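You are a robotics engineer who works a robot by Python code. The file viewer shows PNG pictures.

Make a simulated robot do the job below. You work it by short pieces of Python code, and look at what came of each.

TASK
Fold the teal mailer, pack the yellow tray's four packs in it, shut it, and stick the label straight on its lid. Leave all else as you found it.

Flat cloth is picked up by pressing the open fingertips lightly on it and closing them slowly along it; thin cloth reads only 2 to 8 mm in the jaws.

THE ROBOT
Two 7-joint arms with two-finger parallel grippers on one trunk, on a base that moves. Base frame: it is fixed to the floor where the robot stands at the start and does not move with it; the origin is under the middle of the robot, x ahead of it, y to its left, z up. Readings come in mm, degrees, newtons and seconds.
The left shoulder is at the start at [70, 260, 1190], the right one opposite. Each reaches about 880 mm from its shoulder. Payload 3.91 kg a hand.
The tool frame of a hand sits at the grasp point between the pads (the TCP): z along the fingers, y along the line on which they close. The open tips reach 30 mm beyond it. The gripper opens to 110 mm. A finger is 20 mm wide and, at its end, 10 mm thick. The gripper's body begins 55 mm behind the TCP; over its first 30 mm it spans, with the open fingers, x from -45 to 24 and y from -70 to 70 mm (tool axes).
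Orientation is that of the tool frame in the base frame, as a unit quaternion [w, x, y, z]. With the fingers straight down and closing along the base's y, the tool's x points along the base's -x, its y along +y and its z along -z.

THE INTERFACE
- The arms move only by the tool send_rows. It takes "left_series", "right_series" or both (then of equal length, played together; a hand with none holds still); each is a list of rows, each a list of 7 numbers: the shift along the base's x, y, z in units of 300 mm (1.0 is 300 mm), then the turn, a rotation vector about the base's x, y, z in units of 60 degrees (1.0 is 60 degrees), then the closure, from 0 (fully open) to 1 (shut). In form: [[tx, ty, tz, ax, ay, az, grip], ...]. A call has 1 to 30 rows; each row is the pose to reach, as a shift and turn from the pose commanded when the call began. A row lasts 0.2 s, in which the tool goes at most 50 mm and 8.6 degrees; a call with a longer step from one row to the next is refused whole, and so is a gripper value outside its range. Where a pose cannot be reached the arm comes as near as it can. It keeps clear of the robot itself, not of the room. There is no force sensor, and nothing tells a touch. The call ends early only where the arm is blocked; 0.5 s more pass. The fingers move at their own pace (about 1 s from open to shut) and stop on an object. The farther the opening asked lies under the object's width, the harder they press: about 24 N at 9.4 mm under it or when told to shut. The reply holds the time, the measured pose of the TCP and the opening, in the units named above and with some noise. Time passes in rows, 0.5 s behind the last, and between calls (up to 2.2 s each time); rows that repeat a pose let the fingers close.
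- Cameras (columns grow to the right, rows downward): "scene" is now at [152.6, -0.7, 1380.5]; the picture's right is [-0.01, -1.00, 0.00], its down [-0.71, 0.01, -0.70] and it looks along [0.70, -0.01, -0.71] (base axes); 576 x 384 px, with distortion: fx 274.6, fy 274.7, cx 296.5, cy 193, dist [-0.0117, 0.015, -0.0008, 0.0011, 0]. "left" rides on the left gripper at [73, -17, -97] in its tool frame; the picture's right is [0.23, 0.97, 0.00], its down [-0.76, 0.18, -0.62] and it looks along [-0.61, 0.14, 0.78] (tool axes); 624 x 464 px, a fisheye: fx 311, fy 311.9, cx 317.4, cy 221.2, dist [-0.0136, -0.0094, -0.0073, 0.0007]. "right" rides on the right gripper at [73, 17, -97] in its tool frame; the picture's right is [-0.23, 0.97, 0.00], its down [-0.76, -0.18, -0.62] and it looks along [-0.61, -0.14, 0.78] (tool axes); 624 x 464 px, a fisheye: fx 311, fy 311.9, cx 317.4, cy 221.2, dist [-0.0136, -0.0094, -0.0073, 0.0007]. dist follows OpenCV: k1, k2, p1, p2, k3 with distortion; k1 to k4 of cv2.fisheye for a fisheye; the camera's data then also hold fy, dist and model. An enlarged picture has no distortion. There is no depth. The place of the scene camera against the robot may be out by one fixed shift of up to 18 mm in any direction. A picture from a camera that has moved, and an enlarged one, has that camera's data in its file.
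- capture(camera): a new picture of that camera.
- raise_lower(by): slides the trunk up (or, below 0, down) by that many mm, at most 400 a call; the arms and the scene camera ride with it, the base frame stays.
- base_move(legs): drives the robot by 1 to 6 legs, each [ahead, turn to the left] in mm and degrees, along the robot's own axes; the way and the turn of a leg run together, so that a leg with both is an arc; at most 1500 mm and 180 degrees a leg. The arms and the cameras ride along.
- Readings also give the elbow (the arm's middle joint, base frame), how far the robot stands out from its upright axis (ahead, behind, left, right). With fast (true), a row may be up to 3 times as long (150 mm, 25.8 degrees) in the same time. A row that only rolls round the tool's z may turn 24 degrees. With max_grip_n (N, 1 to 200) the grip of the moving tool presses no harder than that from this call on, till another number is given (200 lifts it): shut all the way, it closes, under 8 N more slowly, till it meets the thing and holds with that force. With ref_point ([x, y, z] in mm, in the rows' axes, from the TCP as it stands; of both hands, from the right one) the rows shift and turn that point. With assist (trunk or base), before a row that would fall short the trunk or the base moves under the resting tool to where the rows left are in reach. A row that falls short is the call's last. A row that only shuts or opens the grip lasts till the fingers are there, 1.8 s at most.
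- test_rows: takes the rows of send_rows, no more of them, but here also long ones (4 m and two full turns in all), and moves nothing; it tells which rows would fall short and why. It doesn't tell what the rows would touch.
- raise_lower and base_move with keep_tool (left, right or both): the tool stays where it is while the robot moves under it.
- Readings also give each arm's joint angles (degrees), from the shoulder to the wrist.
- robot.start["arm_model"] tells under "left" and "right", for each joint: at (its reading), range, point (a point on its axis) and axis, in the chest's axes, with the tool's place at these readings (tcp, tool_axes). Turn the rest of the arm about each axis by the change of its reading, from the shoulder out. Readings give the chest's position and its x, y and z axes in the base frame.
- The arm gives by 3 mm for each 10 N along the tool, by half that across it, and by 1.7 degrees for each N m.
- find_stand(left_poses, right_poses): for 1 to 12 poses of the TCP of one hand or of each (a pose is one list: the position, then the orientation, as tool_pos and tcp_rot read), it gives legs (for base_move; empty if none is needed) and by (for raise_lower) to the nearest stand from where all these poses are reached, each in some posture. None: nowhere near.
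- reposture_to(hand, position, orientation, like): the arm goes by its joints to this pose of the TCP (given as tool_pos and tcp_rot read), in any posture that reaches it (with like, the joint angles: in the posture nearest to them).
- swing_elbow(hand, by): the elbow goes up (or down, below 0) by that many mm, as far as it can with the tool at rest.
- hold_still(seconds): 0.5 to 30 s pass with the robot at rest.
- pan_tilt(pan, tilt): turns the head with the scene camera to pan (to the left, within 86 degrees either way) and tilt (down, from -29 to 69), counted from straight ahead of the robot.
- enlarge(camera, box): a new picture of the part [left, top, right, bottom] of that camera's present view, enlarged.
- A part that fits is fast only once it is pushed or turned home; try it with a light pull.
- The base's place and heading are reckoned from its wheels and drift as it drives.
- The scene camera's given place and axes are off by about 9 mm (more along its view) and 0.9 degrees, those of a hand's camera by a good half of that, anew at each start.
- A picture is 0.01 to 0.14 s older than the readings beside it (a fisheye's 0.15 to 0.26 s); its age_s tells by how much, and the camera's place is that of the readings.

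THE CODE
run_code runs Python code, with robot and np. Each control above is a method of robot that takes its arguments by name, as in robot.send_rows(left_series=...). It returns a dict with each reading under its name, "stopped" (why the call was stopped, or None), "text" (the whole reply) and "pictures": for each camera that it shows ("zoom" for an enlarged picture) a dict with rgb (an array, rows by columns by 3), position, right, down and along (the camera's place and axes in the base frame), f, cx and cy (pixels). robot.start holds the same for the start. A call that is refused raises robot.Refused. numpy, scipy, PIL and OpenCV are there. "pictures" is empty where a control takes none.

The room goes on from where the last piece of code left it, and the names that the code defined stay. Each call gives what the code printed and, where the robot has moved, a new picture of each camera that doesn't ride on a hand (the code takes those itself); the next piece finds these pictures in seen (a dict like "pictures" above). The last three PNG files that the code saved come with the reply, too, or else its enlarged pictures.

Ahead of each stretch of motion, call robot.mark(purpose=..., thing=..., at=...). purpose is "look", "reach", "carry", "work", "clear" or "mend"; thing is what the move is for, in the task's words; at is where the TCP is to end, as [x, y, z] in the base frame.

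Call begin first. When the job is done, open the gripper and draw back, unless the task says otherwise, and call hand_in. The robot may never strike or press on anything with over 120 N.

Request:
begin()

```text
The code runs in /workdir/runs/start0.
clock: 0.0
left_tool_pos: [517.0, 272.4, 1019.9]
left_tcp_rot: [0.0, -0.001, 1.0, 0.0]
left_width: 110.1
left_joint angles: [111.5, 36.6, -105.1, 104.8, -83.6, 16.1, 156.9]
left_elbow: [371.0, 459.7, 1300.3]
right_tool_pos: [372.1, -106.6, 1036.8]
right_tcp_rot: [0.0, 0.0, 1.0, 0.0]
right_width: 110.0
right_joint angles: [109.2, 16.9, -86.9, 132.3, -83.6, 19.4, -153.0]
right_elbow: [420.4, -341.7, 1315.8]
trunk travel left (down, up): [-700.0, 240.0]
robot x, y, heading: [0.9, -3.1, -0.2]
stands out: [567.0, 284.0, 535.0, 409.0]
chest position: [1.4, -0.6, 1189.9]
chest axes: [[1.0, 0.0, -0.0002], [0.0, 1.0, -0.0001], [0.0002, 0.0001, 1.0]]
head pan, tilt: [-0.5, 45.6]
at 0 s; pictures: scene
```

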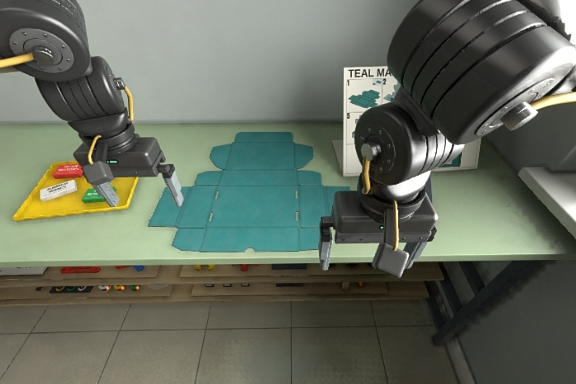

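```python
import numpy as np, cv2, json
from PIL import Image
print(robot.start.keys())
print(robot.start['text'])
print(json.dumps(robot.start['arm_model'],default=lambda x: np.array(x).tolist()))
print([m for m in dir(robot) if not m.startswith('_')])
def save(p,name,scale=1):
    im=Image.fromarray(np.asarray(p['rgb']).astype(np.uint8))
    if scale!=1: im=im.resize((int(im.width*scale),int(im.height*scale)),Image.LANCZOS)
    im.save(name)
r=robot.capture(camera='left'); L0=r['pictures']['left']; save(L0,'l.png',1.5)
r=robot.capture(camera='right'); R0=r['pictures']['right']; save(R0,'r.png',1.5)
print({k:v for k,v in R0.items() if k!='rgb'})
r=robot.enlarge(camera='scene',box=[130,110,370,270]); Z0=r['pictures']['zoom']; save(Z0,'z.png')
print({k:v for k,v in Z0.items() if k!='rgb'},Z0['rgb'].shape)
```

```text
dict_keys(['stopped', 'text', 'clock', 'left_tool_pos', 'left_tcp_rot', 'left_width', 'left_joint angles', 'left_elbow', 'right_tool_pos', 'right_tcp_rot', 'right_width', 'right_joint angles', 'right_elbow', 'trunk travel left (down, up)', 'robot x, y, heading', 'stands out', 'chest position', 'chest axes', 'head pan, tilt', 'pictures', 'arm_model'])
clock: 0.0
left_tool_pos: [517.0, 272.4, 1019.9]
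left_tcp_rot: [0.0, -0.001, 1.0, 0.0]
left_width: 110.1
left_joint angles: [111.5, 36.6, -105.1, 104.8, -83.6, 16.1, 156.9]
left_elbow: [371.0, 459.7, 1300.3]
right_tool_pos: [372.1, -106.6, 1036.8]
right_tcp_rot: [0.0, 0.0, 1.0, 0.0]
right_width: 110.0
right_joint angles: [109.2, 16.9, -86.9, 132.3, -83.6, 19.4, -153.0]
right_elbow: [420.4, -341.7, 1315.8]
trunk travel left (down, up): [-700.0, 240.0]
robot x, y, heading: [0.9, -3.1, -0.2]
stands out: [567.0, 284.0, 535.0, 409.0]
chest position: [1.4, -0.6, 1189.9]
chest axes: [[1.0, 0.0, -0.0002], [0.0, 1.0, -0.0001], [0.0002, 0.0001, 1.0]]
head pan, tilt: [-0.5, 45.6]
{"left": {"at": [111.52, 36.55, -105.14, 104.81, -83.65, 16.07, 156.9], "range": [[-66.0, 170.0], [-23.0, 147.0], [-147.0, 147.0], [2.0, 144.0], [-84.0, 84.0], [-115.0, 115.0], [-172.0, 172.0]], "point": [[69.8, 187.7, 0.1], [69.8, 260.1, 0.1], [154.6, 327.7, 33.6], [372.1, 461.4, 110.7], [496.6, 263.8, 94.6], [516.4, 272.2, 20.1], [516.4, 272.2, -34.9]], "axis": [[0.0, -1.0, -0.0001], [-0.367, -0.0001, 0.9302], [-0.7473, -0.5955, -0.2948], [0.2095, 0.2099, -0.955], [-0.8837, -0.3775, -0.2768], [-0.3928, 0.9196, 0.0], [0.0, -0.0001, 1.0]], "slides": [false, false, false, false, false, false, false], "tcp": [516.4, 272.2, -169.9], "tool_axes": [[-1.0, -0.0006, 0.0], [-0.0006, 1.0, 0.0001], [0.0, 0.0001, -1.0]]}, "right": {"at": [109.24, 16.89, -86.91, 132.3, -83.65, 19.37, -153.02], "range": [[-66.0, 170.0], [-23.0, 147.0], [-147.0, 147.0], [2.0, 144.0], [-84.0, 84.0], [-115.0, 115.0], [-172.0, 172.0]], "point": [[69.8, -187.9, 0.1], [69.8, -260.2, 0.1], [172.3, -293.2, 35.9], [419.5, -340.6, 124.0], [348.5, -117.9, 110.2], [371.4, -106.2, 37.1], [371.4, -106.2, -17.9]], "axis": [[0.0, -1.0, -0.0001], [0.3298, 0.0001, -0.9441], [0.9033, -0.2906, 0.3155],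 [-0.3441, -0.0517, 0.9375], [0.8405, 0.4281, 0.3321], [-0.454, 0.891, 0.0005], [0.0001, 0.0006, -1.0]], "slides": [false, false, false, false, false, false, false], "tcp": [371.4, -106.1, -152.9], "tool_axes": [[-1.0, -0.0003, -0.0001], [-0.0003, 1.0, 0.0006], [0.0001, 0.0006, -1.0]]}}
['Refused', 'start']
{'position': array([ 299.2,  -88. , 1134.2]), 'right': array([ 2.258e-01,  9.742e-01, -7.000e-04]), 'down': array([ 0.7632, -0.1765,  0.6215]), 'along': array([ 0.6053, -0.1409, -0.7834]), 'f': 311.0, 'cx': 317.4, 'cy': 221.2, 'fy': 311.9, 'dist': array([-0.0136, -0.0094, -0.0073,  0.0007]), 'model': 'fisheye', 'age_s': 0.244}
{'position': array([ 1.5260e+02, -7.0000e-01,  1.3805e+03]), 'right': array([-8.1e-03, -1.0e+00,  1.0e-04]), 'down': array([-0.7147,  0.0057, -0.6994]), 'along': array([ 0.6994, -0.0057, -0.7147]), 'f': 656.7, 'cx': 400.0, 'cy': 198.8, 'age_s': 0.035} (384, 576, 3)
at 0 s; pictures: l.png, r.png, z.png
```

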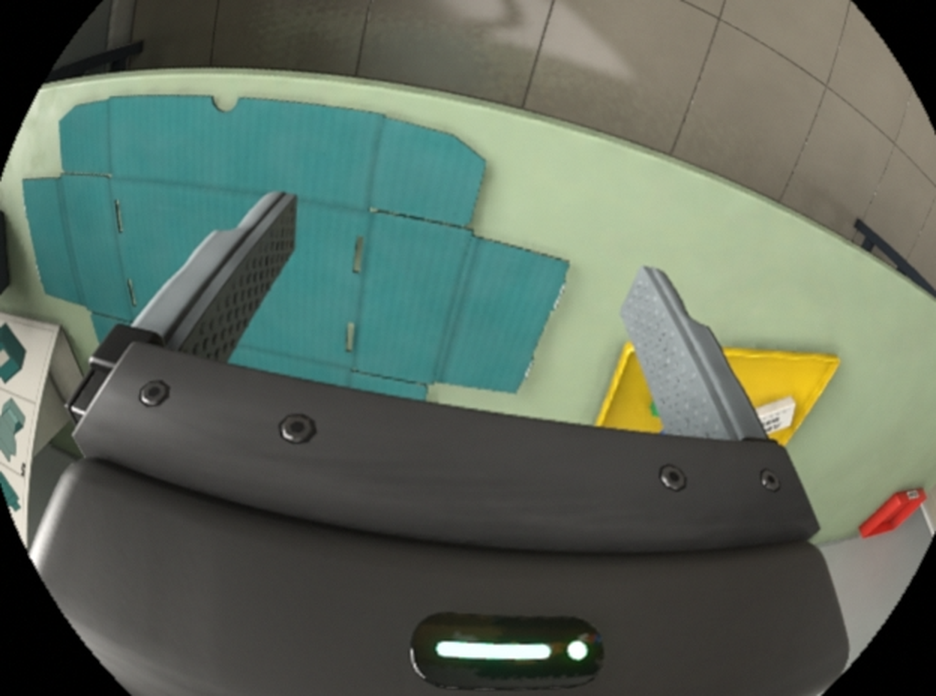

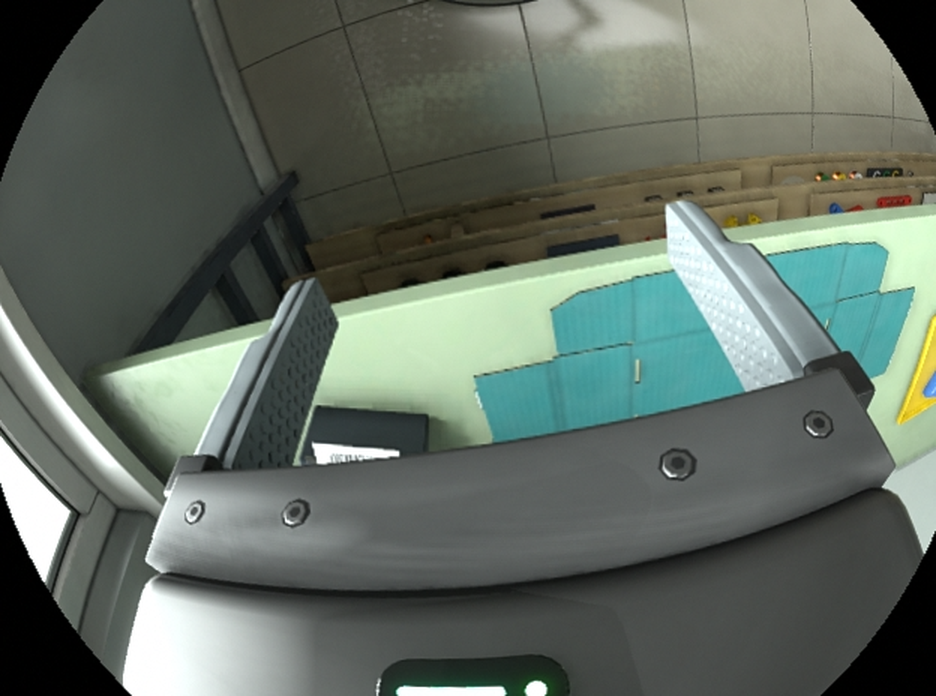

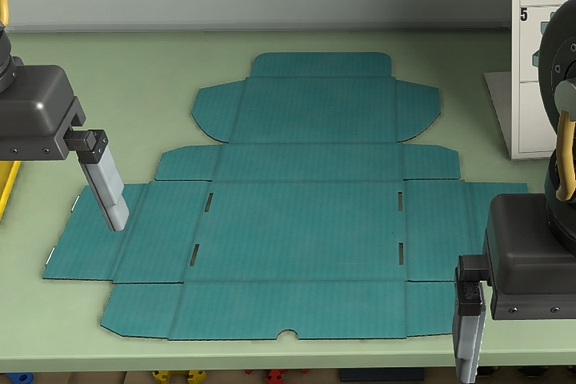

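```python
def zoom(cam,box,name=None,scale=1.6):
    r=robot.enlarge(camera=cam,box=box); p=r['pictures']['zoom']
    if name: save(p,name,scale)
    return p
Za=zoom('scene',[330,60,490,180],'a.png')
Zb=zoom('scene',[0,140,150,240],'b.png')
Zc=zoom('left',[0,190,110,380],'c.png')
```

```text
at 0 s; pictures: a.png, b.png, c.png
```

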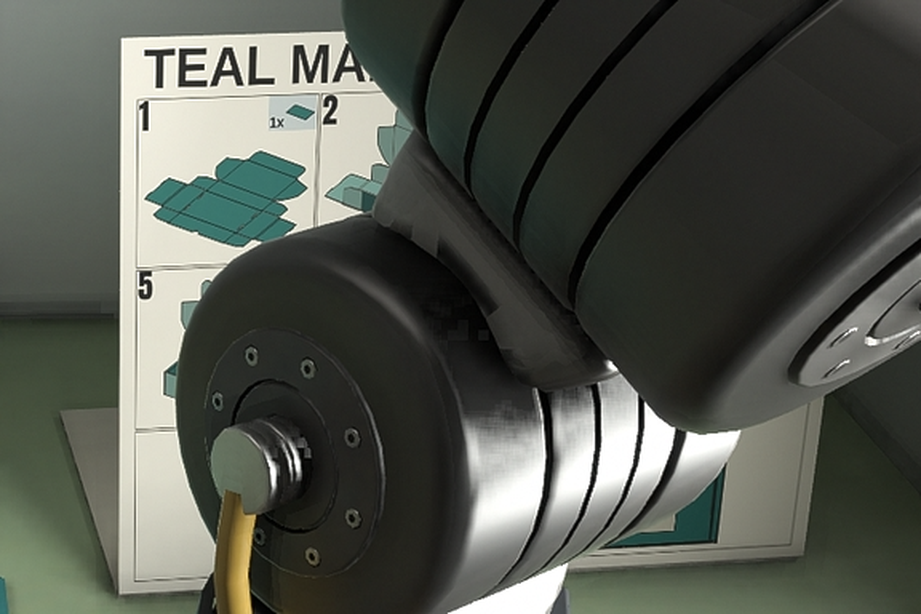

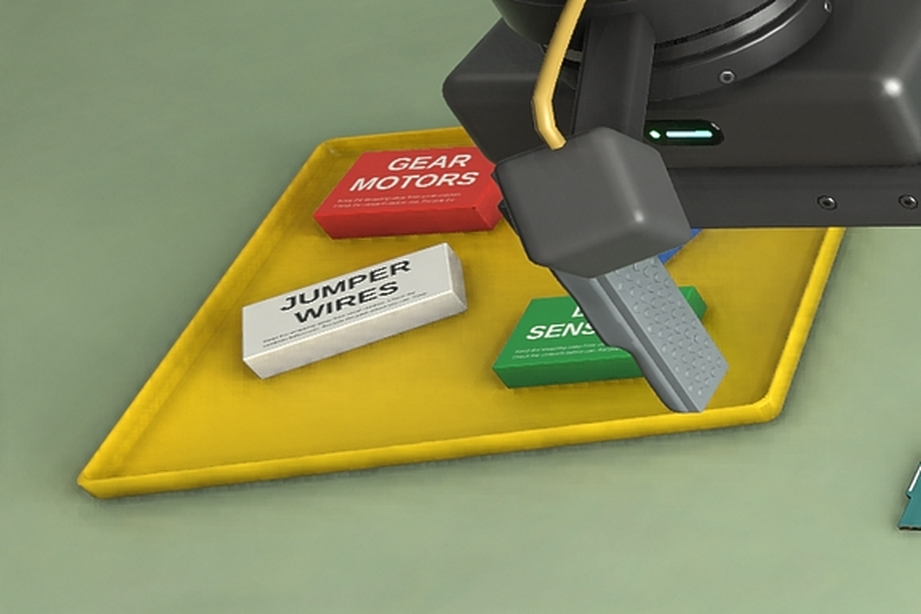

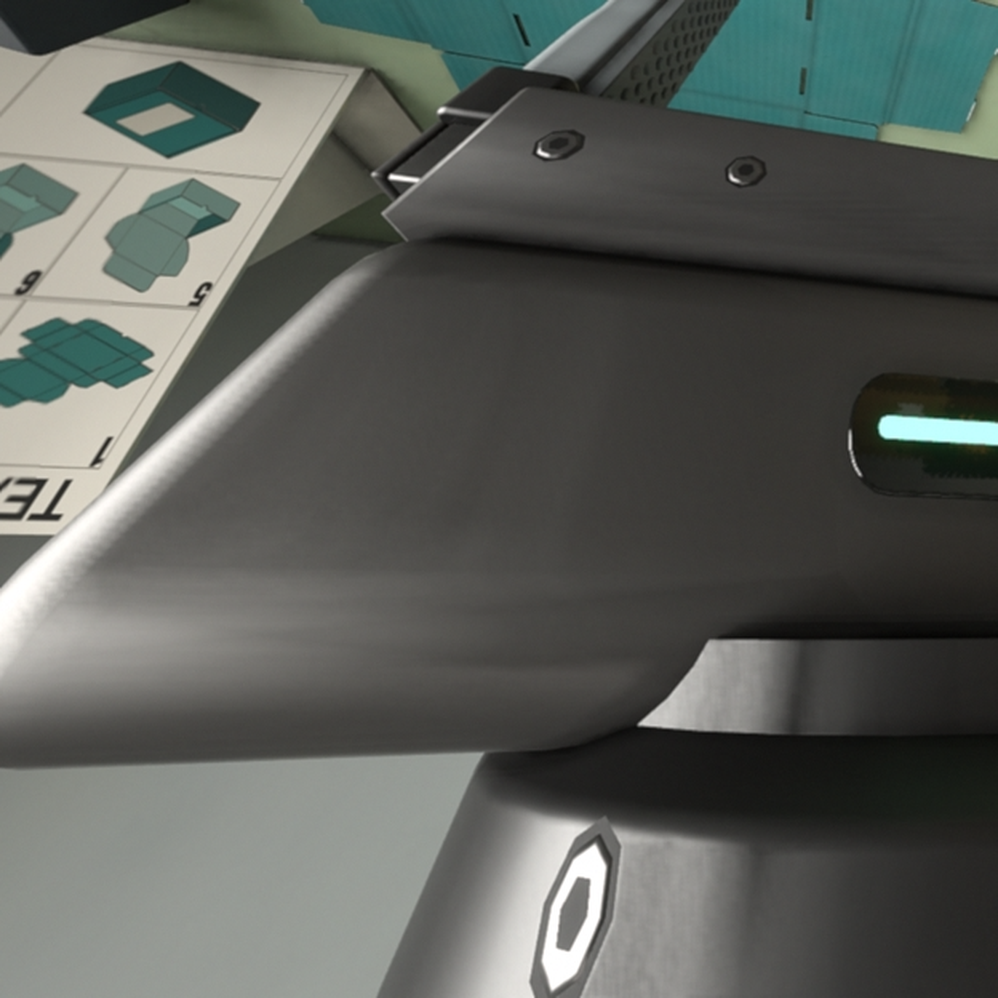

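```python
from scipy.spatial.transform import Rotation as Rot
from scipy.optimize import least_squares
np.set_printoptions(precision=1,suppress=True,linewidth=160)
def camR(p):
    M=np.array([p['right'],p['down'],p['along']],float).T
    u,s,vt=np.linalg.svd(M); return u@vt
def Kof(p): return np.array([[p['f'],0,p['cx']],[0,p.get('fy',p['f']),p['cy']],[0,0,1.]])
def ray(p,uv):
    uv=np.array(uv,float).reshape(-1,1,2); K=Kof(p)
    if p.get('model')=='fisheye': n=cv2.fisheye.undistortPoints(uv,K,np.array(p['dist'],float)).reshape(-1,2)
    elif 'dist' in p: n=cv2.undistortPoints(uv,K,np.array(p['dist'],float)).reshape(-1,2)
    else: n=(uv.reshape(-1,2)-[p['cx'],p['cy']])/[K[0,0],K[1,1]]
    d=np.c_[n,np.ones(len(n))]@camR(p).T
    return d/np.linalg.norm(d,axis=1,keepdims=True)
def proj(p,X):
    X=np.array(X,float).reshape(-1,3); c=(X-p['position'])@camR(p); K=Kof(p)
    if p.get('model')=='fisheye':
        r=np.hypot(c[:,0],c[:,1]); th=np.arctan2(r,c[:,2]); k=p['dist']
        td=th*(1+k[0]*th**2+k[1]*th**4+k[2]*th**6+k[3]*th**8); n=c[:,:2]*(td/np.maximum(r,1e-9))[:,None]
        return n*[K[0,0],K[1,1]]+[p['cx'],p['cy']]
    if 'dist' in p:
        return cv2.projectPoints(c,np.zeros(3),np.zeros(3),K,np.array(p['dist'],float))[0].reshape(-1,2)
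    return c[:,:2]/c[:,2:]*[K[0,0],K[1,1]]+[p['cx'],p['cy']]
def onz(p,uv,z):
    d=ray(p,uv); o=np.array(p['position'],float); return o+d*((z-o[2])/d[:,2])[:,None]
def onplane(p,uv,n,c):
    d=ray(p,uv); o=np.array(p['position'],float); n=np.array(n,float); return o+d*((c-o@n)/(d@n))[:,None]
def tri(*obs):
    A=np.zeros((3,3));b=np.zeros(3)
    for p,uv in obs:
        d=ray(p,uv)[0]; M=np.eye(3)-np.outer(d,d); A+=M; b+=M@p['position']
    X=np.linalg.solve(A,b)
    return X,[round(float(np.linalg.norm(np.cross(X-p['position'],ray(p,uv)[0]))),1) for p,uv in obs]
S0=robot.start['pictures']['scene']
s=1.5
for a,b in [((209,201),(351,337)),((194,255),(358,254)),((400,200),(132,292)),((402,253),(119,215)),((287,331),(226,110)),((42,278),(569,261))]:
    print(tri((Z0,a),(L0,np.array(b)/s)))
print(tri((Z0,(402,253)),(R0,np.array((637,371))/s)))
print(tri((L0,np.array((119,215))/s),(R0,np.array((637,371))/s)))
Zl=zoom('left',[10,50,200,270],'a.png'); Zl2=zoom('left',[200,60,400,280],'b.png'); Zr=zoom('right',[190,160,480,320],'c.png')
```

```text
(array([679.7, 212.9, 844.4]), [3.0, 3.0])
(array([605.1, 213.4, 841.4]), [5.4, 5.4])
(array([690.3,  -5.2, 831.7]), [1.9, 1.9])
(array([614. ,  -7.1, 827.7]), [2.4, 2.4])
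(array([518.9, 105.8, 827. ]), [5.6, 5.6])
(array([576.3, 358.6, 842. ]), [8.6, 8.6])
(array([606.7,  -7.3, 834.9]), [1.5, 1.5])
(array([614.8,  -6.6, 829.8]), [0.6, 0.6])
at 0 s; pictures: a.png, b.png, c.png
```

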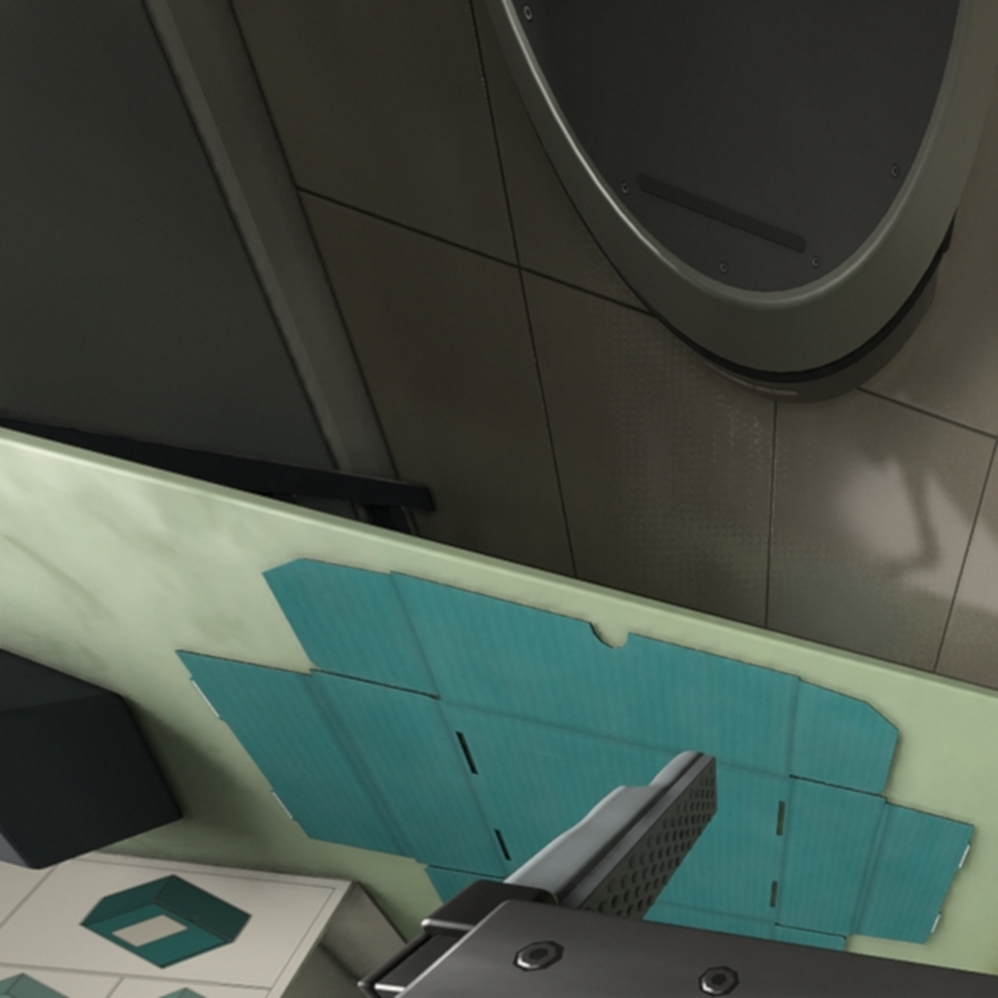

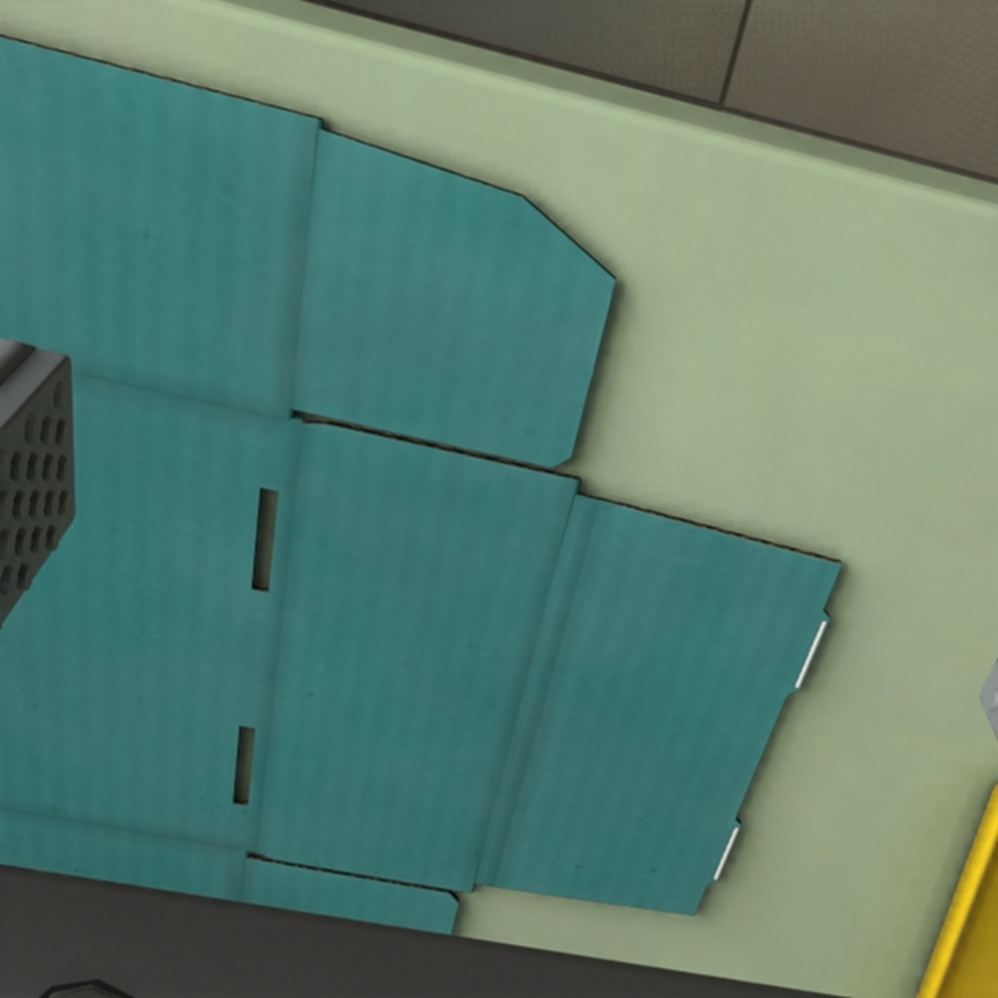

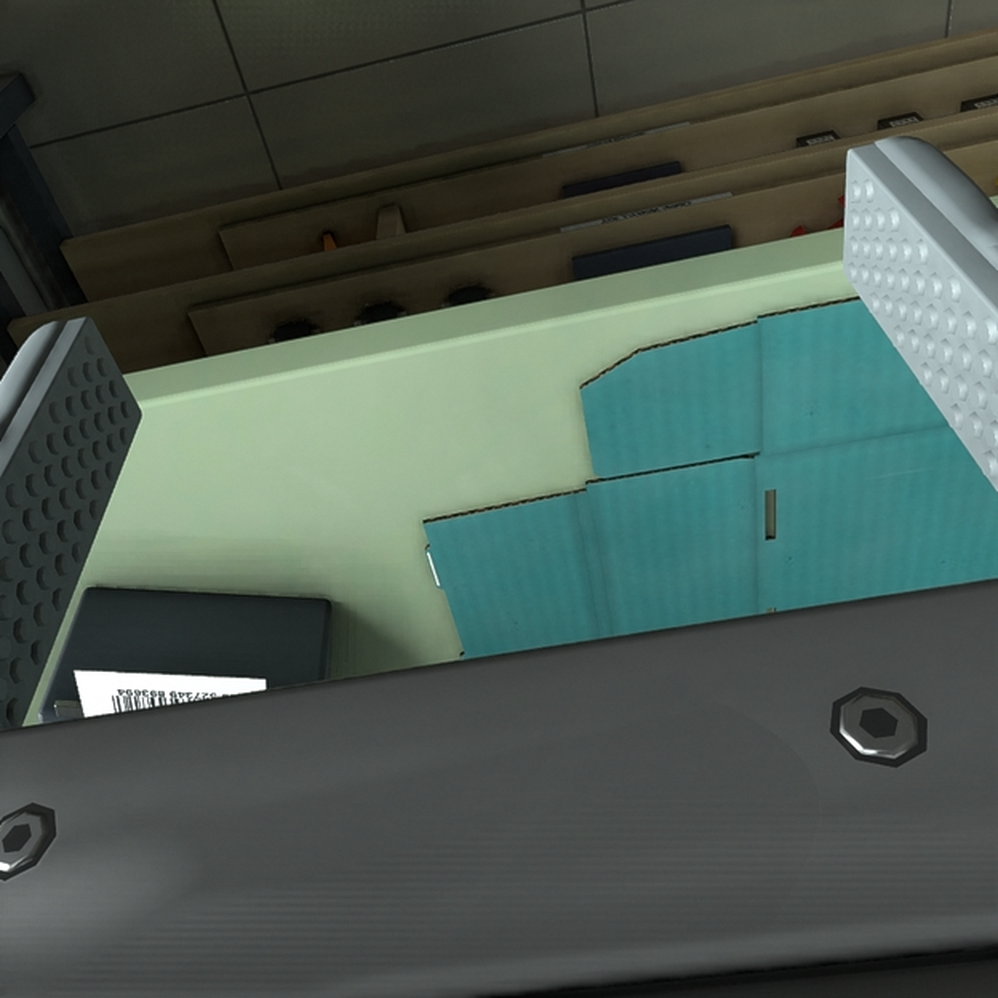

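```python
def ortho(p,z,xr,yr,res=0.6,name=None,grid=20,gain=1.0):
    xs=np.arange(xr[1],xr[0],-res); ys=np.arange(yr[1],yr[0],-res)
    X,Y=np.meshgrid(xs,ys,indexing='ij'); P=np.c_[X.ravel(),Y.ravel(),np.full(X.size,z)]
    uv=proj(p,P).reshape(X.shape+(2,)).astype(np.float32)
    im=cv2.remap(np.asarray(p['rgb']).astype(np.uint8),uv[...,0],uv[...,1],cv2.INTER_CUBIC)
    im=np.clip(im*gain,0,255).astype(np.uint8)
    if grid:
        for x in np.arange(np.ceil(xr[0]/grid)*grid,xr[1],grid):
            v=int(round((xr[1]-x)/res)); cv2.line(im,(0,v),(8,v),(255,0,0),1); cv2.putText(im,str(int(x)),(10,v+4),0,0.35,(255,0,0),1)
        for y in np.arange(np.ceil(yr[0]/grid)*grid,yr[1],grid):
            u=int(round((yr[1]-y)/res)); cv2.line(im,(u,0),(u,8),(255,0,0),1); cv2.putText(im,str(int(y)),(u-10,20),0,0.33,(255,0,0),1)
    if name: Image.fromarray(im).save(name)
    return im
ortho(Z0,833,(470,1060),(-200,400),0.6,'a.png')
ortho(L0,833,(470,800),(-200,400),0.6,'b.png')
ortho(R0,833,(470,800),(-400,400),0.8,'c.png');
```

```text
at 0 s; pictures: a.png, b.png, c.png
```

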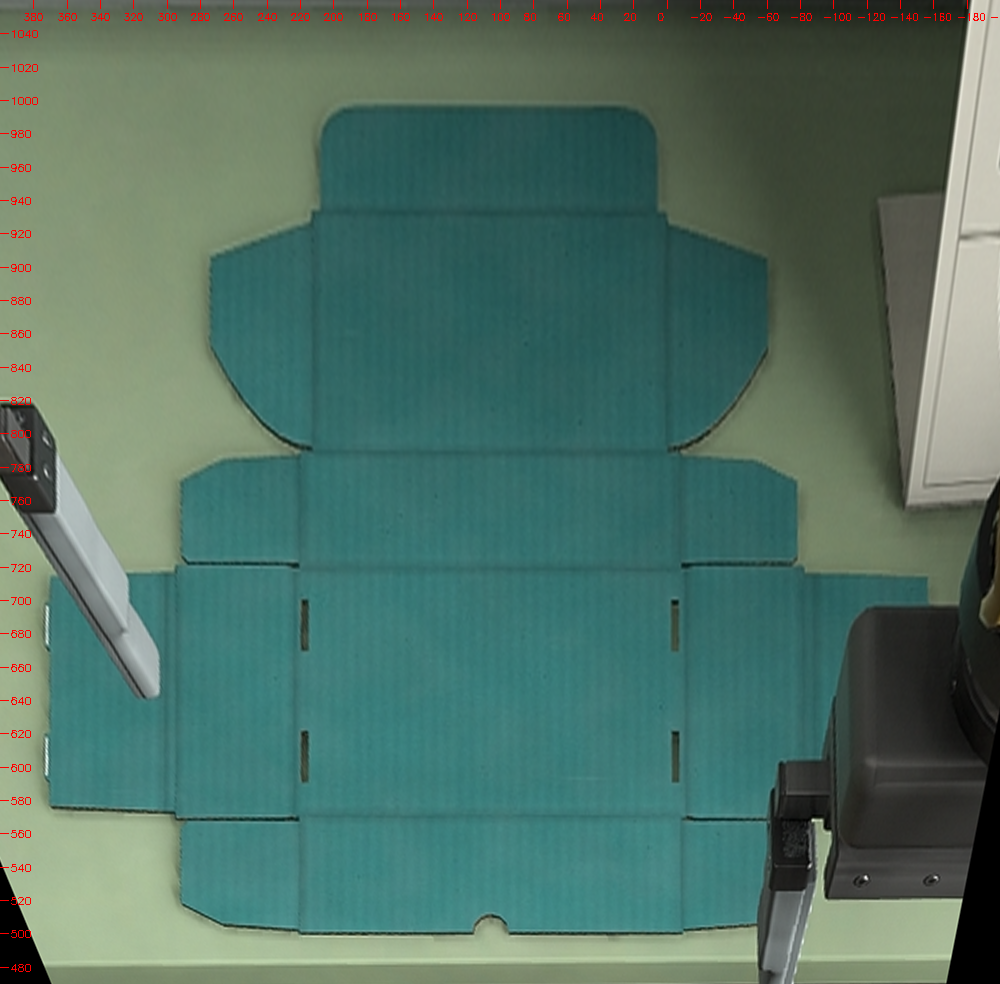

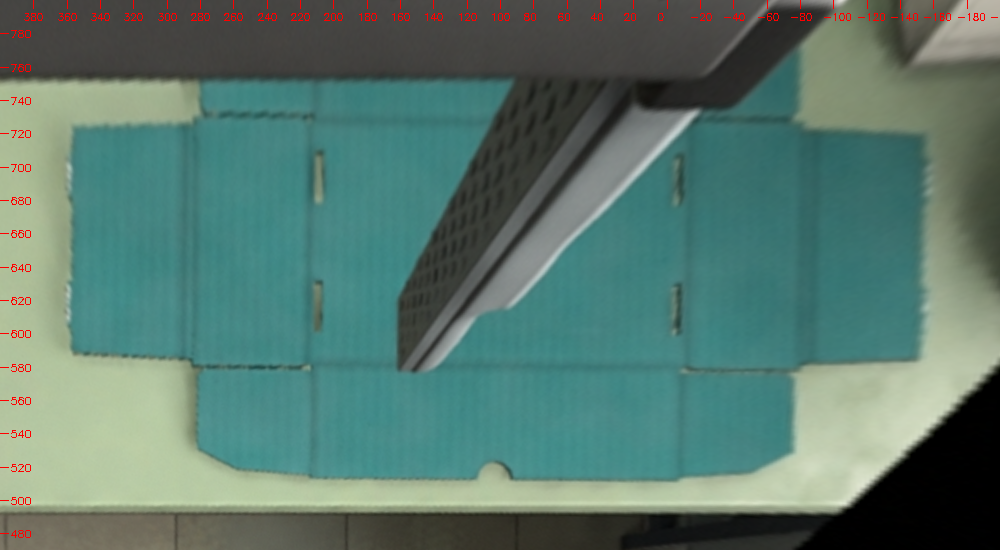

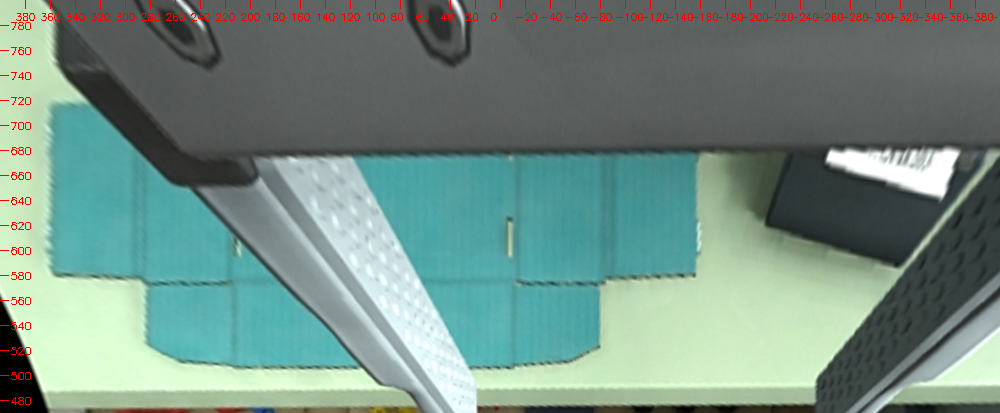

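```python
AM=robot.start['arm_model']
def fk(h,q,full=False):
    m=AM[h]; R=np.eye(3); t=np.zeros(3); pts=[]; axs=[]
    for i in range(7):
        a=np.array(m['axis'][i],float); a/=np.linalg.norm(a); p=np.array(m['point'][i],float)
        pts.append(R@p+t); axs.append(R@a)
        Ri=Rot.from_rotvec(a*np.radians(q[i]-m['at'][i])).as_matrix()
        t=t+R@(p-Ri@p); R=R@Ri
    T=np.array(m['tool_axes'],float).T
    P=R@np.array(m['tcp'])+t
    if full: return P,R@T,np.array(pts),np.array(axs)
    return P,R@T
ST=dict(robot.start)
def chest(st=None):
    st=st or ST
    return np.array(st['chest position'],float),np.array(st['chest axes'],float).T
def ik(h,P,R,q0,ch=None,w=0.02,it=60):
    c,C=ch if ch is not None else chest()
    P=C.T@(np.array(P,float)-c); R=C.T@R
    rg=np.array(AM[h]['range'],float); q=np.clip(np.array(q0,float),rg[:,0],rg[:,1])
    for k in range(it):
        p,r,pts,axs=fk(h,q,True)
        e=np.r_[P-p,200*Rot.from_matrix(R@r.T).as_rotvec()]
        if np.linalg.norm(e)<0.2: break
        J=np.r_[np.cross(axs,p-pts).T,200*axs.T]
        free=np.ones(7,bool)
        for _ in range(4):
            Jf=J*free; dq=np.degrees(Jf.T@np.linalg.solve(Jf@Jf.T+100*np.eye(6),e))
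            bad=((q<=rg[:,0]+1e-6)&(dq<0))|((q>=rg[:,1]-1e-6)&(dq>0))
            if not bad.any(): break
            free&=~bad
        m=np.abs(dq).max()
        if m>12: dq*=12/m
        q=np.clip(q+dq,rg[:,0],rg[:,1])
    return q,np.linalg.norm(e[:3]),np.degrees(np.linalg.norm(e[3:])/200)
def q2R(q): return Rot.from_quat([q[1],q[2],q[3],q[0]]).as_matrix()
def R2q(R): x,y,z,w=Rot.from_matrix(R).as_quat(); return [w,x,y,z]
def RX(a): return Rot.from_euler('x',a,degrees=True).as_matrix()
def RY(a): return Rot.from_euler('y',a,degrees=True).as_matrix()
def RZ(a): return Rot.from_euler('z',a,degrees=True).as_matrix()
DOWN=np.diag([-1.,1,-1])
print(fk('left',[0,0,0,0,0,0,0],True))
print(fk('right',[0,0,0,0,0,0,0],True))
for P in [(380,-430,1000),(450,-450,1000),(300,-400,980),(560,-120,900)]:
    q,ep,er=ik('right',P,DOWN,ST['right_joint angles'])
    p,r,pts,axs=fk('right',q,True); c,C=chest()
    print(P,q,round(ep,1),round(er,1)); print(proj(S0,pts[3:]+c).round(0).tolist())
zoom('left',[350,160,400,270],'a.png'); zoom('scene',[140,200,210,255],'b.png'); zoom('right',[300,180,400,280],'c.png');
```

```text
(array([  69.9,  260.3, -877.9]), array([[-1., -0.,  0.],
       [-0.,  1.,  0.],
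       [-0.,  0., -1.]]), array([[  69.8,  187.7,    0.1],
       [  69.8,  260.1,    0.1],
       [  69.8,  260.1, -113.4],
       [ 100.9,  260.2, -378.3],
       [  69.9,  260.2, -610.3],
       [  69.9,  260.3, -687.9],
       [  69.9,  260.3, -742.9]]), array([[ 0., -1., -0.],
       [ 1., -0.,  0.],
       [-0., -0.,  1.],
       [-0., -1., -0.],
       [ 1., -0.,  0.],
       [-0., -1., -0.],
       [-0., -0.,  1.]]))
(array([  70. , -260.1, -877.8]), array([[-1.,  0.,  0.],
       [ 0.,  1.,  0.],
       [-0.,  0., -1.]]), array([[  69.8, -187.9,    0.1],
       [  69.8, -260.2,    0.1],
       [  69.8, -260.2, -113.4],
       [ 100.9, -260.2, -378.3],
       [  69.8, -260.2, -610.3],
       [  69.9, -260.2, -687.8],
       [  69.9, -260.1, -742.8]]), array([[ 0., -1., -0.],
       [-1.,  0., -0.],
       [ 0.,  0., -1.],
       [-0., -1., -0.],
       [-1.,  0., -0.],
       [-0., -1., -0.],
       [ 0.,  0., -1.]]))
(380, -430, 1000) [ 125.7   53.7 -122.9  144.   -84.     3.4 -172. ] 41.0 19.1
[[5727.0, -317.0], [728.0, 133.0], [640.0, 191.0], [604.0, 220.0]]
(450, -450, 1000) [ 124.4   50.3 -125.6  137.6  -84.    -5.  -172. ] 60.3 25.8
[[4018.0, -266.0], [664.0, 122.0], [608.0, 178.0], [580.0, 202.0]]
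(300, -400, 980) [ 126.7   53.1 -129.8  144.   -76.7   10.7 -172. ] 36.4 17.6
[[5846.0, -350.0], [706.0, 149.0], [628.0, 205.0], [598.0, 239.0]]
(560, -120, 900) [ 116.4   -0.6 -147.    95.   -32.3   20.2 -172. ] 9.8 5.1
[[598.0, -13.0], [369.0, 120.0], [358.0, 148.0], [353.0, 171.0]]
at 0 s; pictures: a.png, b.png, c.png
```

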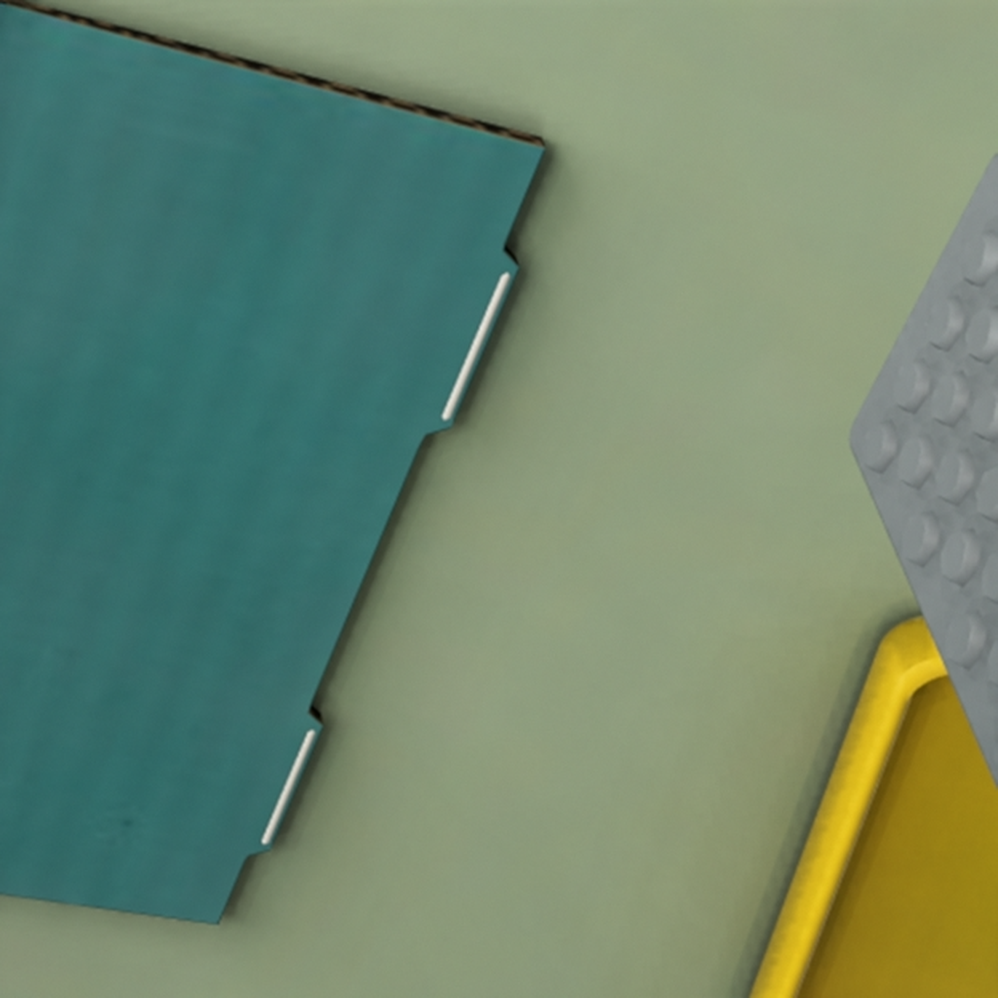

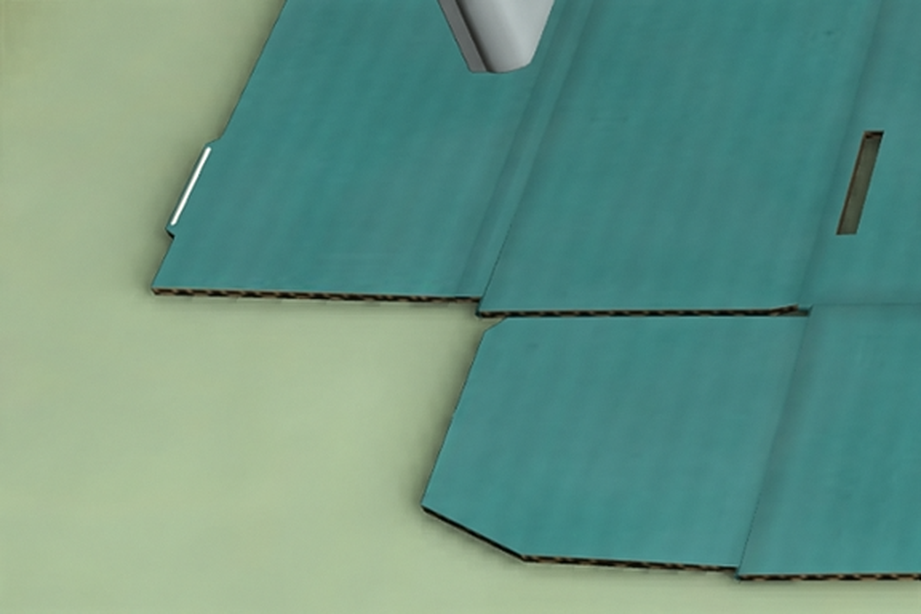

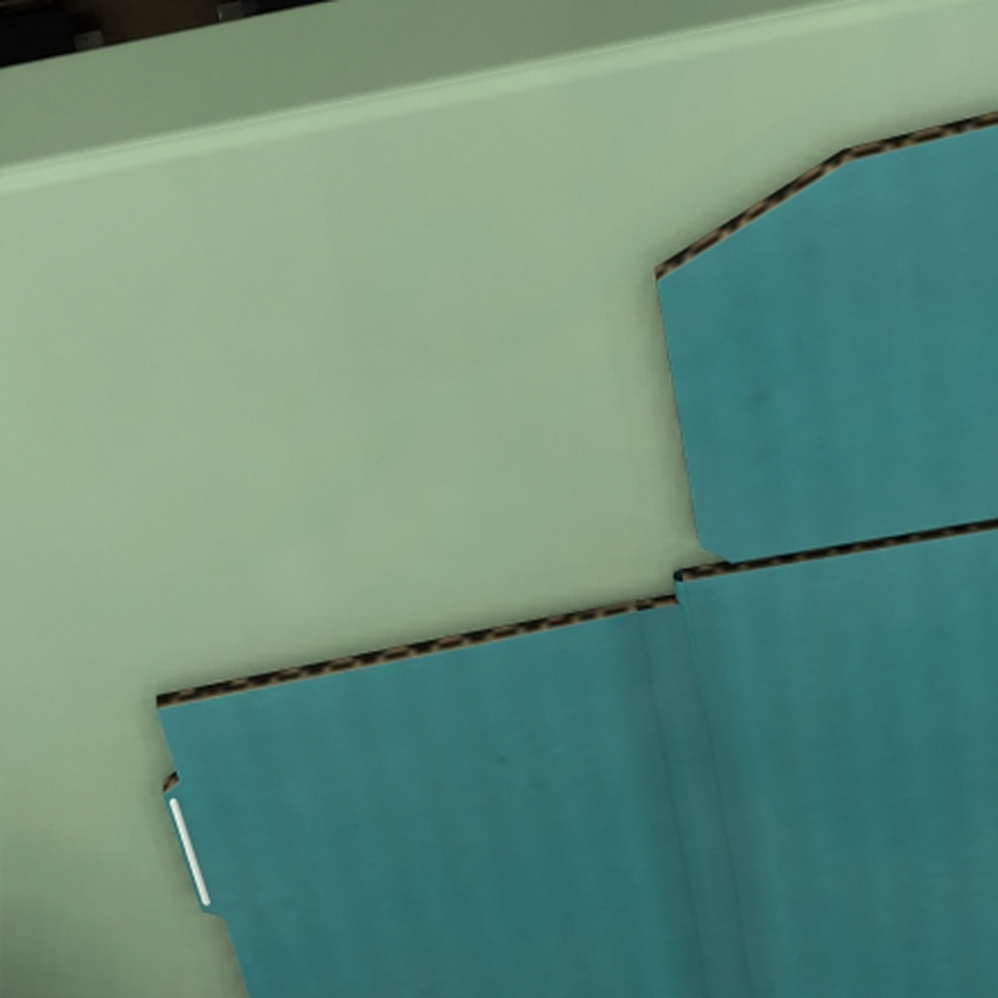

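```python
rng=np.random.default_rng(0)
def ik_all(h,P,R,ch=None,n=40):
    rg=np.array(AM[h]['range'],float); out=[]
    for k in range(n):
        q0=rg[:,0]+(rg[:,1]-rg[:,0])*rng.uniform(0.15,0.85,7)
        q,ep,er=ik(h,P,R,q0,ch)
        if ep<1 and er<0.5:
            mg=np.minimum(q-rg[:,0],rg[:,1]-q).min(); c,C=ch if ch is not None else chest()
            out.append((mg,q,C@fk(h,q,True)[2][3]+c))
    return sorted(out,key=lambda o:-o[0])
for P,yaw in [((390,-350,980),0),((390,-350,980),-45),((390,-350,980),45)]:
    print(P,yaw)
    for mg,q,e in ik_all('right',P,RZ(yaw)@DOWN)[:8]: print('  ',round(mg),q,e)
ch=(np.array([160,0,1190.]),np.eye(3))
for h,P,yaw in [('right',(755,-40,863),0),('right',(640,100,863),0),('left',(755,250,863),0),('left',(550,100,863),90),('left',(550,100,863),-90),('right',(550,100,863),90),('right',(550,100,863),-90)]:
    print(h,P,yaw)
    for mg,q,e in ik_all(h,P,RZ(yaw)@DOWN,ch)[:5]: print('  ',round(mg),q,e)
```

```text
(390, -350, 980) 0
   6 [-40.9 137.9  27.  134.2 -49.2   8.9 165.6] [ 282.1 -503.8 1391.4]
   6 [ 131.7   49.6 -137.8  134.3  -62.6    9.2  165.9] [ 281.4 -535.3 1346.8]
   6 [-58.5 125.3  59.2 134.4 -74.6   9.6 166.1] [ 284.2 -554.4 1302. ]
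   5 [-38.8 141.6  21.2 134.2 -43.3   8.8 165.5] [ 283.7 -486.9 1408.7]
   5 [ 117.    56.1 -113.9  134.5  -78.9    9.7  166.2] [ 286.  -559.  1285.2]
   4 [-38.3 142.7  19.6 134.2 -41.6   8.8 165.4] [ 284.3 -481.7 1413.3]
   0 [ 111.5   57.2 -105.9  134.5  -83.6    9.8  166.3] [ 288.4 -562.6 1266.6]
   0 [119.8 -22.8 118.2 134.3  60.1   9.2 162.9] [ 390.5 -139.6 1355.7]
(390, -350, 980) -45
   10 [ -42.1  136.3   29.9  134.2  -52.     9.  -149.3] [ 281.6 -511.2 1382.7]
   10 [ 124.5   53.6 -125.6  134.4  -71.5    9.4 -148.9] [ 283.2 -550.2 1314.1]
   8 [ 119.6   55.3 -117.9  134.4  -76.5    9.6 -148.8] [ 285.  -556.5 1294.8]
   0 [ 119.7  -22.8  118.1  134.3   60.2    9.2 -152.1] [ 390.6 -139.4 1355.4]
   0 [ -36.7  147.    13.8  134.1  -35.     8.7 -149.7] [ 287.2 -460.6 1429.8]
   0 [ -36.7  147.    13.8  134.1  -35.     8.7 -149.7] [ 287.2 -460.6 1429.8]
(390, -350, 980) 45
   10 [-43.5 134.6  33.  134.2 -54.9   9.1 120.7] [ 281.3 -518.3 1373.5]
   10 [ 124.6   53.5 -125.7  134.4  -71.4    9.5  121.1] [ 283.2 -550.1 1314.4]
   7 [ 119.5   55.4 -117.7  134.4  -76.6    9.6  121.2] [ 285.  -556.6 1294.3]
   3 [ 114.1   56.7 -109.8  134.5  -81.4    9.8  121.2] [ 287.2 -561.  1275.4]
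   2 [ 113.2   56.9 -108.3  134.5  -82.2    9.8  121.3] [ 287.7 -561.7 1272.1]
   2 [ 113.1   56.9 -108.3  134.5  -82.2    9.8  121.3] [ 287.7 -561.7 1271.9]
   2 [ 112.9   56.9 -107.9  134.5  -82.4    9.8  121.3] [ 287.7 -561.8 1271.2]
   1 [ 111.8   57.1 -106.4  134.5  -83.3    9.8  121.3] [ 288.3 -562.4 1267.6]
right (755, -40, 863) 0
   11 [  91.6   -2.4 -110.2   60.7  -72.9   11.1  154.6] [ 606.7 -215.2 1189.9]
   9 [  97.2   -4.3 -123.5   65.3  -61.1   20.2  162.7] [ 604.3 -206.  1220.1]
   5 [  88.2   -1.8 -101.9   57.9  -79.     4.7  150.4] [ 606.6 -217.8 1171.9]
   3 [ 87.   -1.8 -99.   56.8 -80.9   2.3 149. ] [ 606.3 -218.1 1165.7]
   2 [ 86.7  -1.8 -98.1  56.5 -81.5   1.6 148.6] [ 606.1 -218.  1163.8]
right (640, 100, 863) 0
   0 [ 85.  -16.2 -95.8  65.8 -84.   -2.5 172. ] [ 582.8 -124.9 1156. ]
   0 [ 85.  -16.2 -95.8  65.8 -84.   -2.5 172. ] [ 582.8 -124.9 1156. ]
   0 [ 85.  -16.2 -95.8  65.8 -84.   -2.5 172. ] [ 582.8 -124.9 1156. ]
   0 [ 85.  -16.2 -95.8  65.8 -84.   -2.5 172. ] [ 582.8 -124.9 1156. ]
   0 [ 85.  -16.2 -95.8  65.8 -84.   -2.5 172. ] [ 582.8 -124.9 1156. ]
left (755, 250, 863) 0
   0 [ 85.   26.7 -93.2  74.3 -83.5  -2.8 137.6] [ 580.2  402.8 1158. ]
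   0 [ 103.3  -22.7  133.8   82.4   53.    17.  -150.5] [ 582.8  134.6 1251.7]
   0 [ 103.3  -22.7  133.8   82.4   53.    16.9 -150.5] [ 582.8  134.5 1251.6]
   0 [ 103.3  -22.8  133.6   82.3   53.2   16.9 -150.4] [ 582.8  134.4 1251.3]
   0 [ 84.8  26.8 -92.7  74.2 -83.9  -3.1 137.4] [ 580.   402.8 1156.8]
left (550, 100, 863) 90
   14 [ 109.5    3.2 -132.9  123.3  -44.8   -3.8  -69.2] [ 594.2  258.4 1296.7]
   11 [ 111.3    1.4 -135.8  123.3  -41.1   -3.5  -68.7] [ 590.8  247.8 1306.9]
   2 [  87.3   14.3 -100.5  121.8  -81.8   -8.1  -72.9] [ 603.3  324.  1166.7]
   2 [ 116.6   -5.1 -145.2  123.6  -28.5   -2.7  -67.2] [ 576.7  209.  1335.6]
   1 [ 86.7  14.4 -99.8 121.7 -82.6  -8.2 -72.9] [ 603.   324.5 1163.6]
left (550, 100, 863) -90
   18 [  97.3   11.2 -114.6  122.5  -66.5   -6.   108.5] [ 605.   306.3 1225.4]
   9 [  91.9   13.2 -107.   122.1  -74.9   -7.1  107.7] [ 605.   317.6 1193.9]
   8 [  91.4   13.3 -106.3  122.1  -75.7   -7.2  107.6] [ 604.9  318.5 1190.9]
   5 [  89.    14.  -102.9  121.9  -79.3   -7.7  107.3] [ 604.1  322.  1176.7]
   3 [  87.7   14.2 -101.2  121.8  -81.1   -8.   107.2] [ 603.6  323.5 1169.5]
right (550, 100, 863) 90
   6 [  95.   -17.5 -109.3   91.8  -69.1    4.1  109.3] [ 581.4 -118.6 1210.7]
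   5 [  97.7  -18.4 -112.5   92.6  -64.7    6.2  110.9] [ 578.3 -113.9 1225.3]
   3 [ 87.2 -15.8 -99.6  89.4 -81.2  -2.6 105.1] [ 585.  -128.1 1167.5]
   2 [ 86.5 -15.7 -98.8  89.2 -82.1  -3.2 104.9] [ 584.9 -128.6 1163.9]
   2 [ 86.5 -15.7 -98.8  89.1 -82.1  -3.2 104.8] [ 584.9 -128.5 1163.8]
right (550, 100, 863) -90
   6 [  91.5  -16.6 -105.    90.8  -74.6    1.3  -72.7] [ 584.  -123.7 1191.6]
   5 [  97.9  -18.4 -112.8   92.7  -64.4    6.3  -69. ] [ 578.1 -113.5 1226.2]
   4 [  99.4  -19.  -114.6   93.1  -61.9    7.4  -68. ] [ 575.8 -110.4 1234.3]
   3 [ 101.4  -19.9 -117.1   93.6  -58.4    8.8  -66.6] [ 572.2 -105.8 1244.9]
   2 [ 86.5 -15.7 -98.8  89.1 -82.1  -3.2 -75.1] [ 584.9 -128.6 1163.8]
at 0 s; pictures: none, as the robot has not moved
```

```python
CMD={'left':[np.array([516.6,272.3,1020.0]),DOWN.copy(),0.0],'right':[np.array([371.9,-106.5,1037.0]),DOWN.copy(),0.0]}
def meas(h,st=None):
    st=st or ST
    return np.array(st[h+'_tool_pos'],float),q2R(st[h+'_tcp_rot'])
def upd(r):
    global ST
    ST={**ST,**{k:v for k,v in r.items() if k!='pictures'}}
def G(w): return float(np.clip(1-w/110.,0,1))
def rows_of(h,path):
    P0,R0_,g0=CMD[h]; out=[]
    for P,R,g in path:
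        out.append([float(v) for v in np.r_[(np.array(P)-P0)/300,np.degrees(Rot.from_matrix(R@R0_.T).as_rotvec())/60,g]])
    return out
def ang(Ra,Rb): return np.degrees(Rot.from_matrix(Rb@Ra.T).magnitude())
def lerp(a,b,s):
    return [a[0]+(np.array(b[0],float)-a[0])*s,Rot.from_rotvec(Rot.from_matrix(b[1]@a[1].T).as_rotvec()*s).as_matrix()@a[1],a[2]+(b[2]-a[2])*s]
def W(P,R,g): return [np.array(P,float),np.array(R,float),float(g)]
def seg(a,b,mm=35,deg=7.5,n=None):
    if n is None: n=max(1,int(np.ceil(max(np.linalg.norm(np.array(b[0])-a[0])/mm,ang(a[1],b[1])/deg,abs(b[2]-a[2])/0.25))))
    return [lerp(a,b,(i+1)/n) for i in range(n)]
def poly(a,wps,mm=35,deg=7.5):
    out=[]
    for b in wps: out+=seg(a,b,mm,deg); a=b
    return out
def status():
    for h in('left','right'):
        P,R=meas(h); print(h,'P',P,'err',P-CMD[h][0],'rot err',np.degrees(Rot.from_matrix(R@CMD[h][1].T).as_rotvec()),'w',ST[h+'_width'],'q',np.round(ST[h+'_joint angles']).astype(int).tolist())
    print('chest',ST['chest position'],'t',ST['clock'])
def pad(left,right):
    if left and right:
        n=max(len(left),len(right)); left=left+[left[-1]]*(n-len(left)); right=right+[right[-1]]*(n-len(right))
    return left,right
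def test(left=None,right=None):
    left,right=pad(left,right); kw={}
    for h,p in(('left',left),('right',right)):
        if p:
            if len(p)>30: p=[p[i] for i in np.unique(np.linspace(0,len(p)-1,30).round().astype(int))]
            kw[h+'_series']=rows_of(h,p)
    r=robot.test_rows(**kw); print(r['text']); return r
def go(left=None,right=None,quiet=False,**k):
    left,right=pad(left,right); n=len(left or right); i=0
    while i<n:
        m=min(30,n-i)
        if n-i>30 and n-i<40: m=(n-i+1)//2
        while any(p and max(ang(CMD[h][1],w[1]) for w in p[i:i+m])>170 for h,p in(('left',left),('right',right))): m-=1
        kw={h+'_series':rows_of(h,p[i:i+m]) for h,p in(('left',left),('right',right)) if p}
        r=robot.send_rows(**kw,**k); upd(r)
        if r['stopped']:
            print('STOPPED',r['stopped']); print(r['text'])
            for h,p in(('left',left),('right',right)):
                if p: P,R=meas(h); CMD[h]=[P,R,p[i+m-1][2]]
            status(); raise RuntimeError('stopped')
        for h,p in(('left',left),('right',right)):
            if p: CMD[h]=[np.array(p[i+m-1][0],float),p[i+m-1][1].copy(),p[i+m-1][2]]
        i+=m
    if not quiet: status()
    return r
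def cap(cam,name=None,scale=1.5):
    p=robot.capture(camera=cam)['pictures'][cam]
    if name: save(p,name,scale)
    return p
def mark(p,t,at): robot.mark(purpose=p,thing=t,at=[float(v) for v in at])
pr=seg(CMD['right'],W((400,-335,1000),RZ(-45)@DOWN,0))
r=test(right=pr)
mark('look','instruction card of the teal mailer and the label',(400,-335,1000))
r=go(right=pr); print(r['text'])
zoom('scene',[335,60,490,180],'a.png',1.9); zoom('scene',[350,160,490,250],'b.png'); R1=cap('right','c.png')
```

```text
every row is in reach
left P [ 517.3  272.8 1019.6] err [ 0.7  0.5 -0.4] rot err [0.  0.  0.1] w 110.1 q [112, 36, -105, 105, -84, 16, 157]
right P [ 397.1 -336.2 1001. ] err [-2.9 -1.2  1. ] rot err [0.2 0.3 0.2] w 110.0 q [125, 52, -122, 133, -73, 14, -148]
chest [0.1, 0.5, 1188.1] t 2.0
clock: 2.0
left_tool_pos: [517.3, 272.8, 1019.6]
left_tcp_rot: [0.0, -0.001, 1.0, 0.0]
left_width: 110.1
left_joint angles: [111.7, 36.5, -105.1, 104.7, -83.8, 16.3, 156.8]
left_elbow: [371.0, 459.7, 1300.3]
right_tool_pos: [397.1, -336.2, 1001.0]
right_tcp_rot: [-0.003, 0.381, 0.925, 0.001]
right_width: 110.0
right_joint angles: [125.4, 51.7, -121.5, 133.3, -73.4, 13.8, -147.6]
right_elbow: [289.1, -541.1, 1320.3]
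right joints allow a turn about the tool's z of: [310.0, -20.0]
trunk travel left (down, up): [-700.0, 240.0]
robot x, y, heading: [0.9, -3.1, -0.2]
stands out: [567.0, 284.0, 535.0, 617.0]
chest position: [0.1, 0.5, 1188.1]
chest axes: [[1.0, 0.0, -0.0003], [0.0, 1.0, -0.0005], [0.0003, 0.0005, 1.0]]
head pan, tilt: [-0.5, 45.6]
at 2 s; pictures: scene, a.png, b.png, c.png
```

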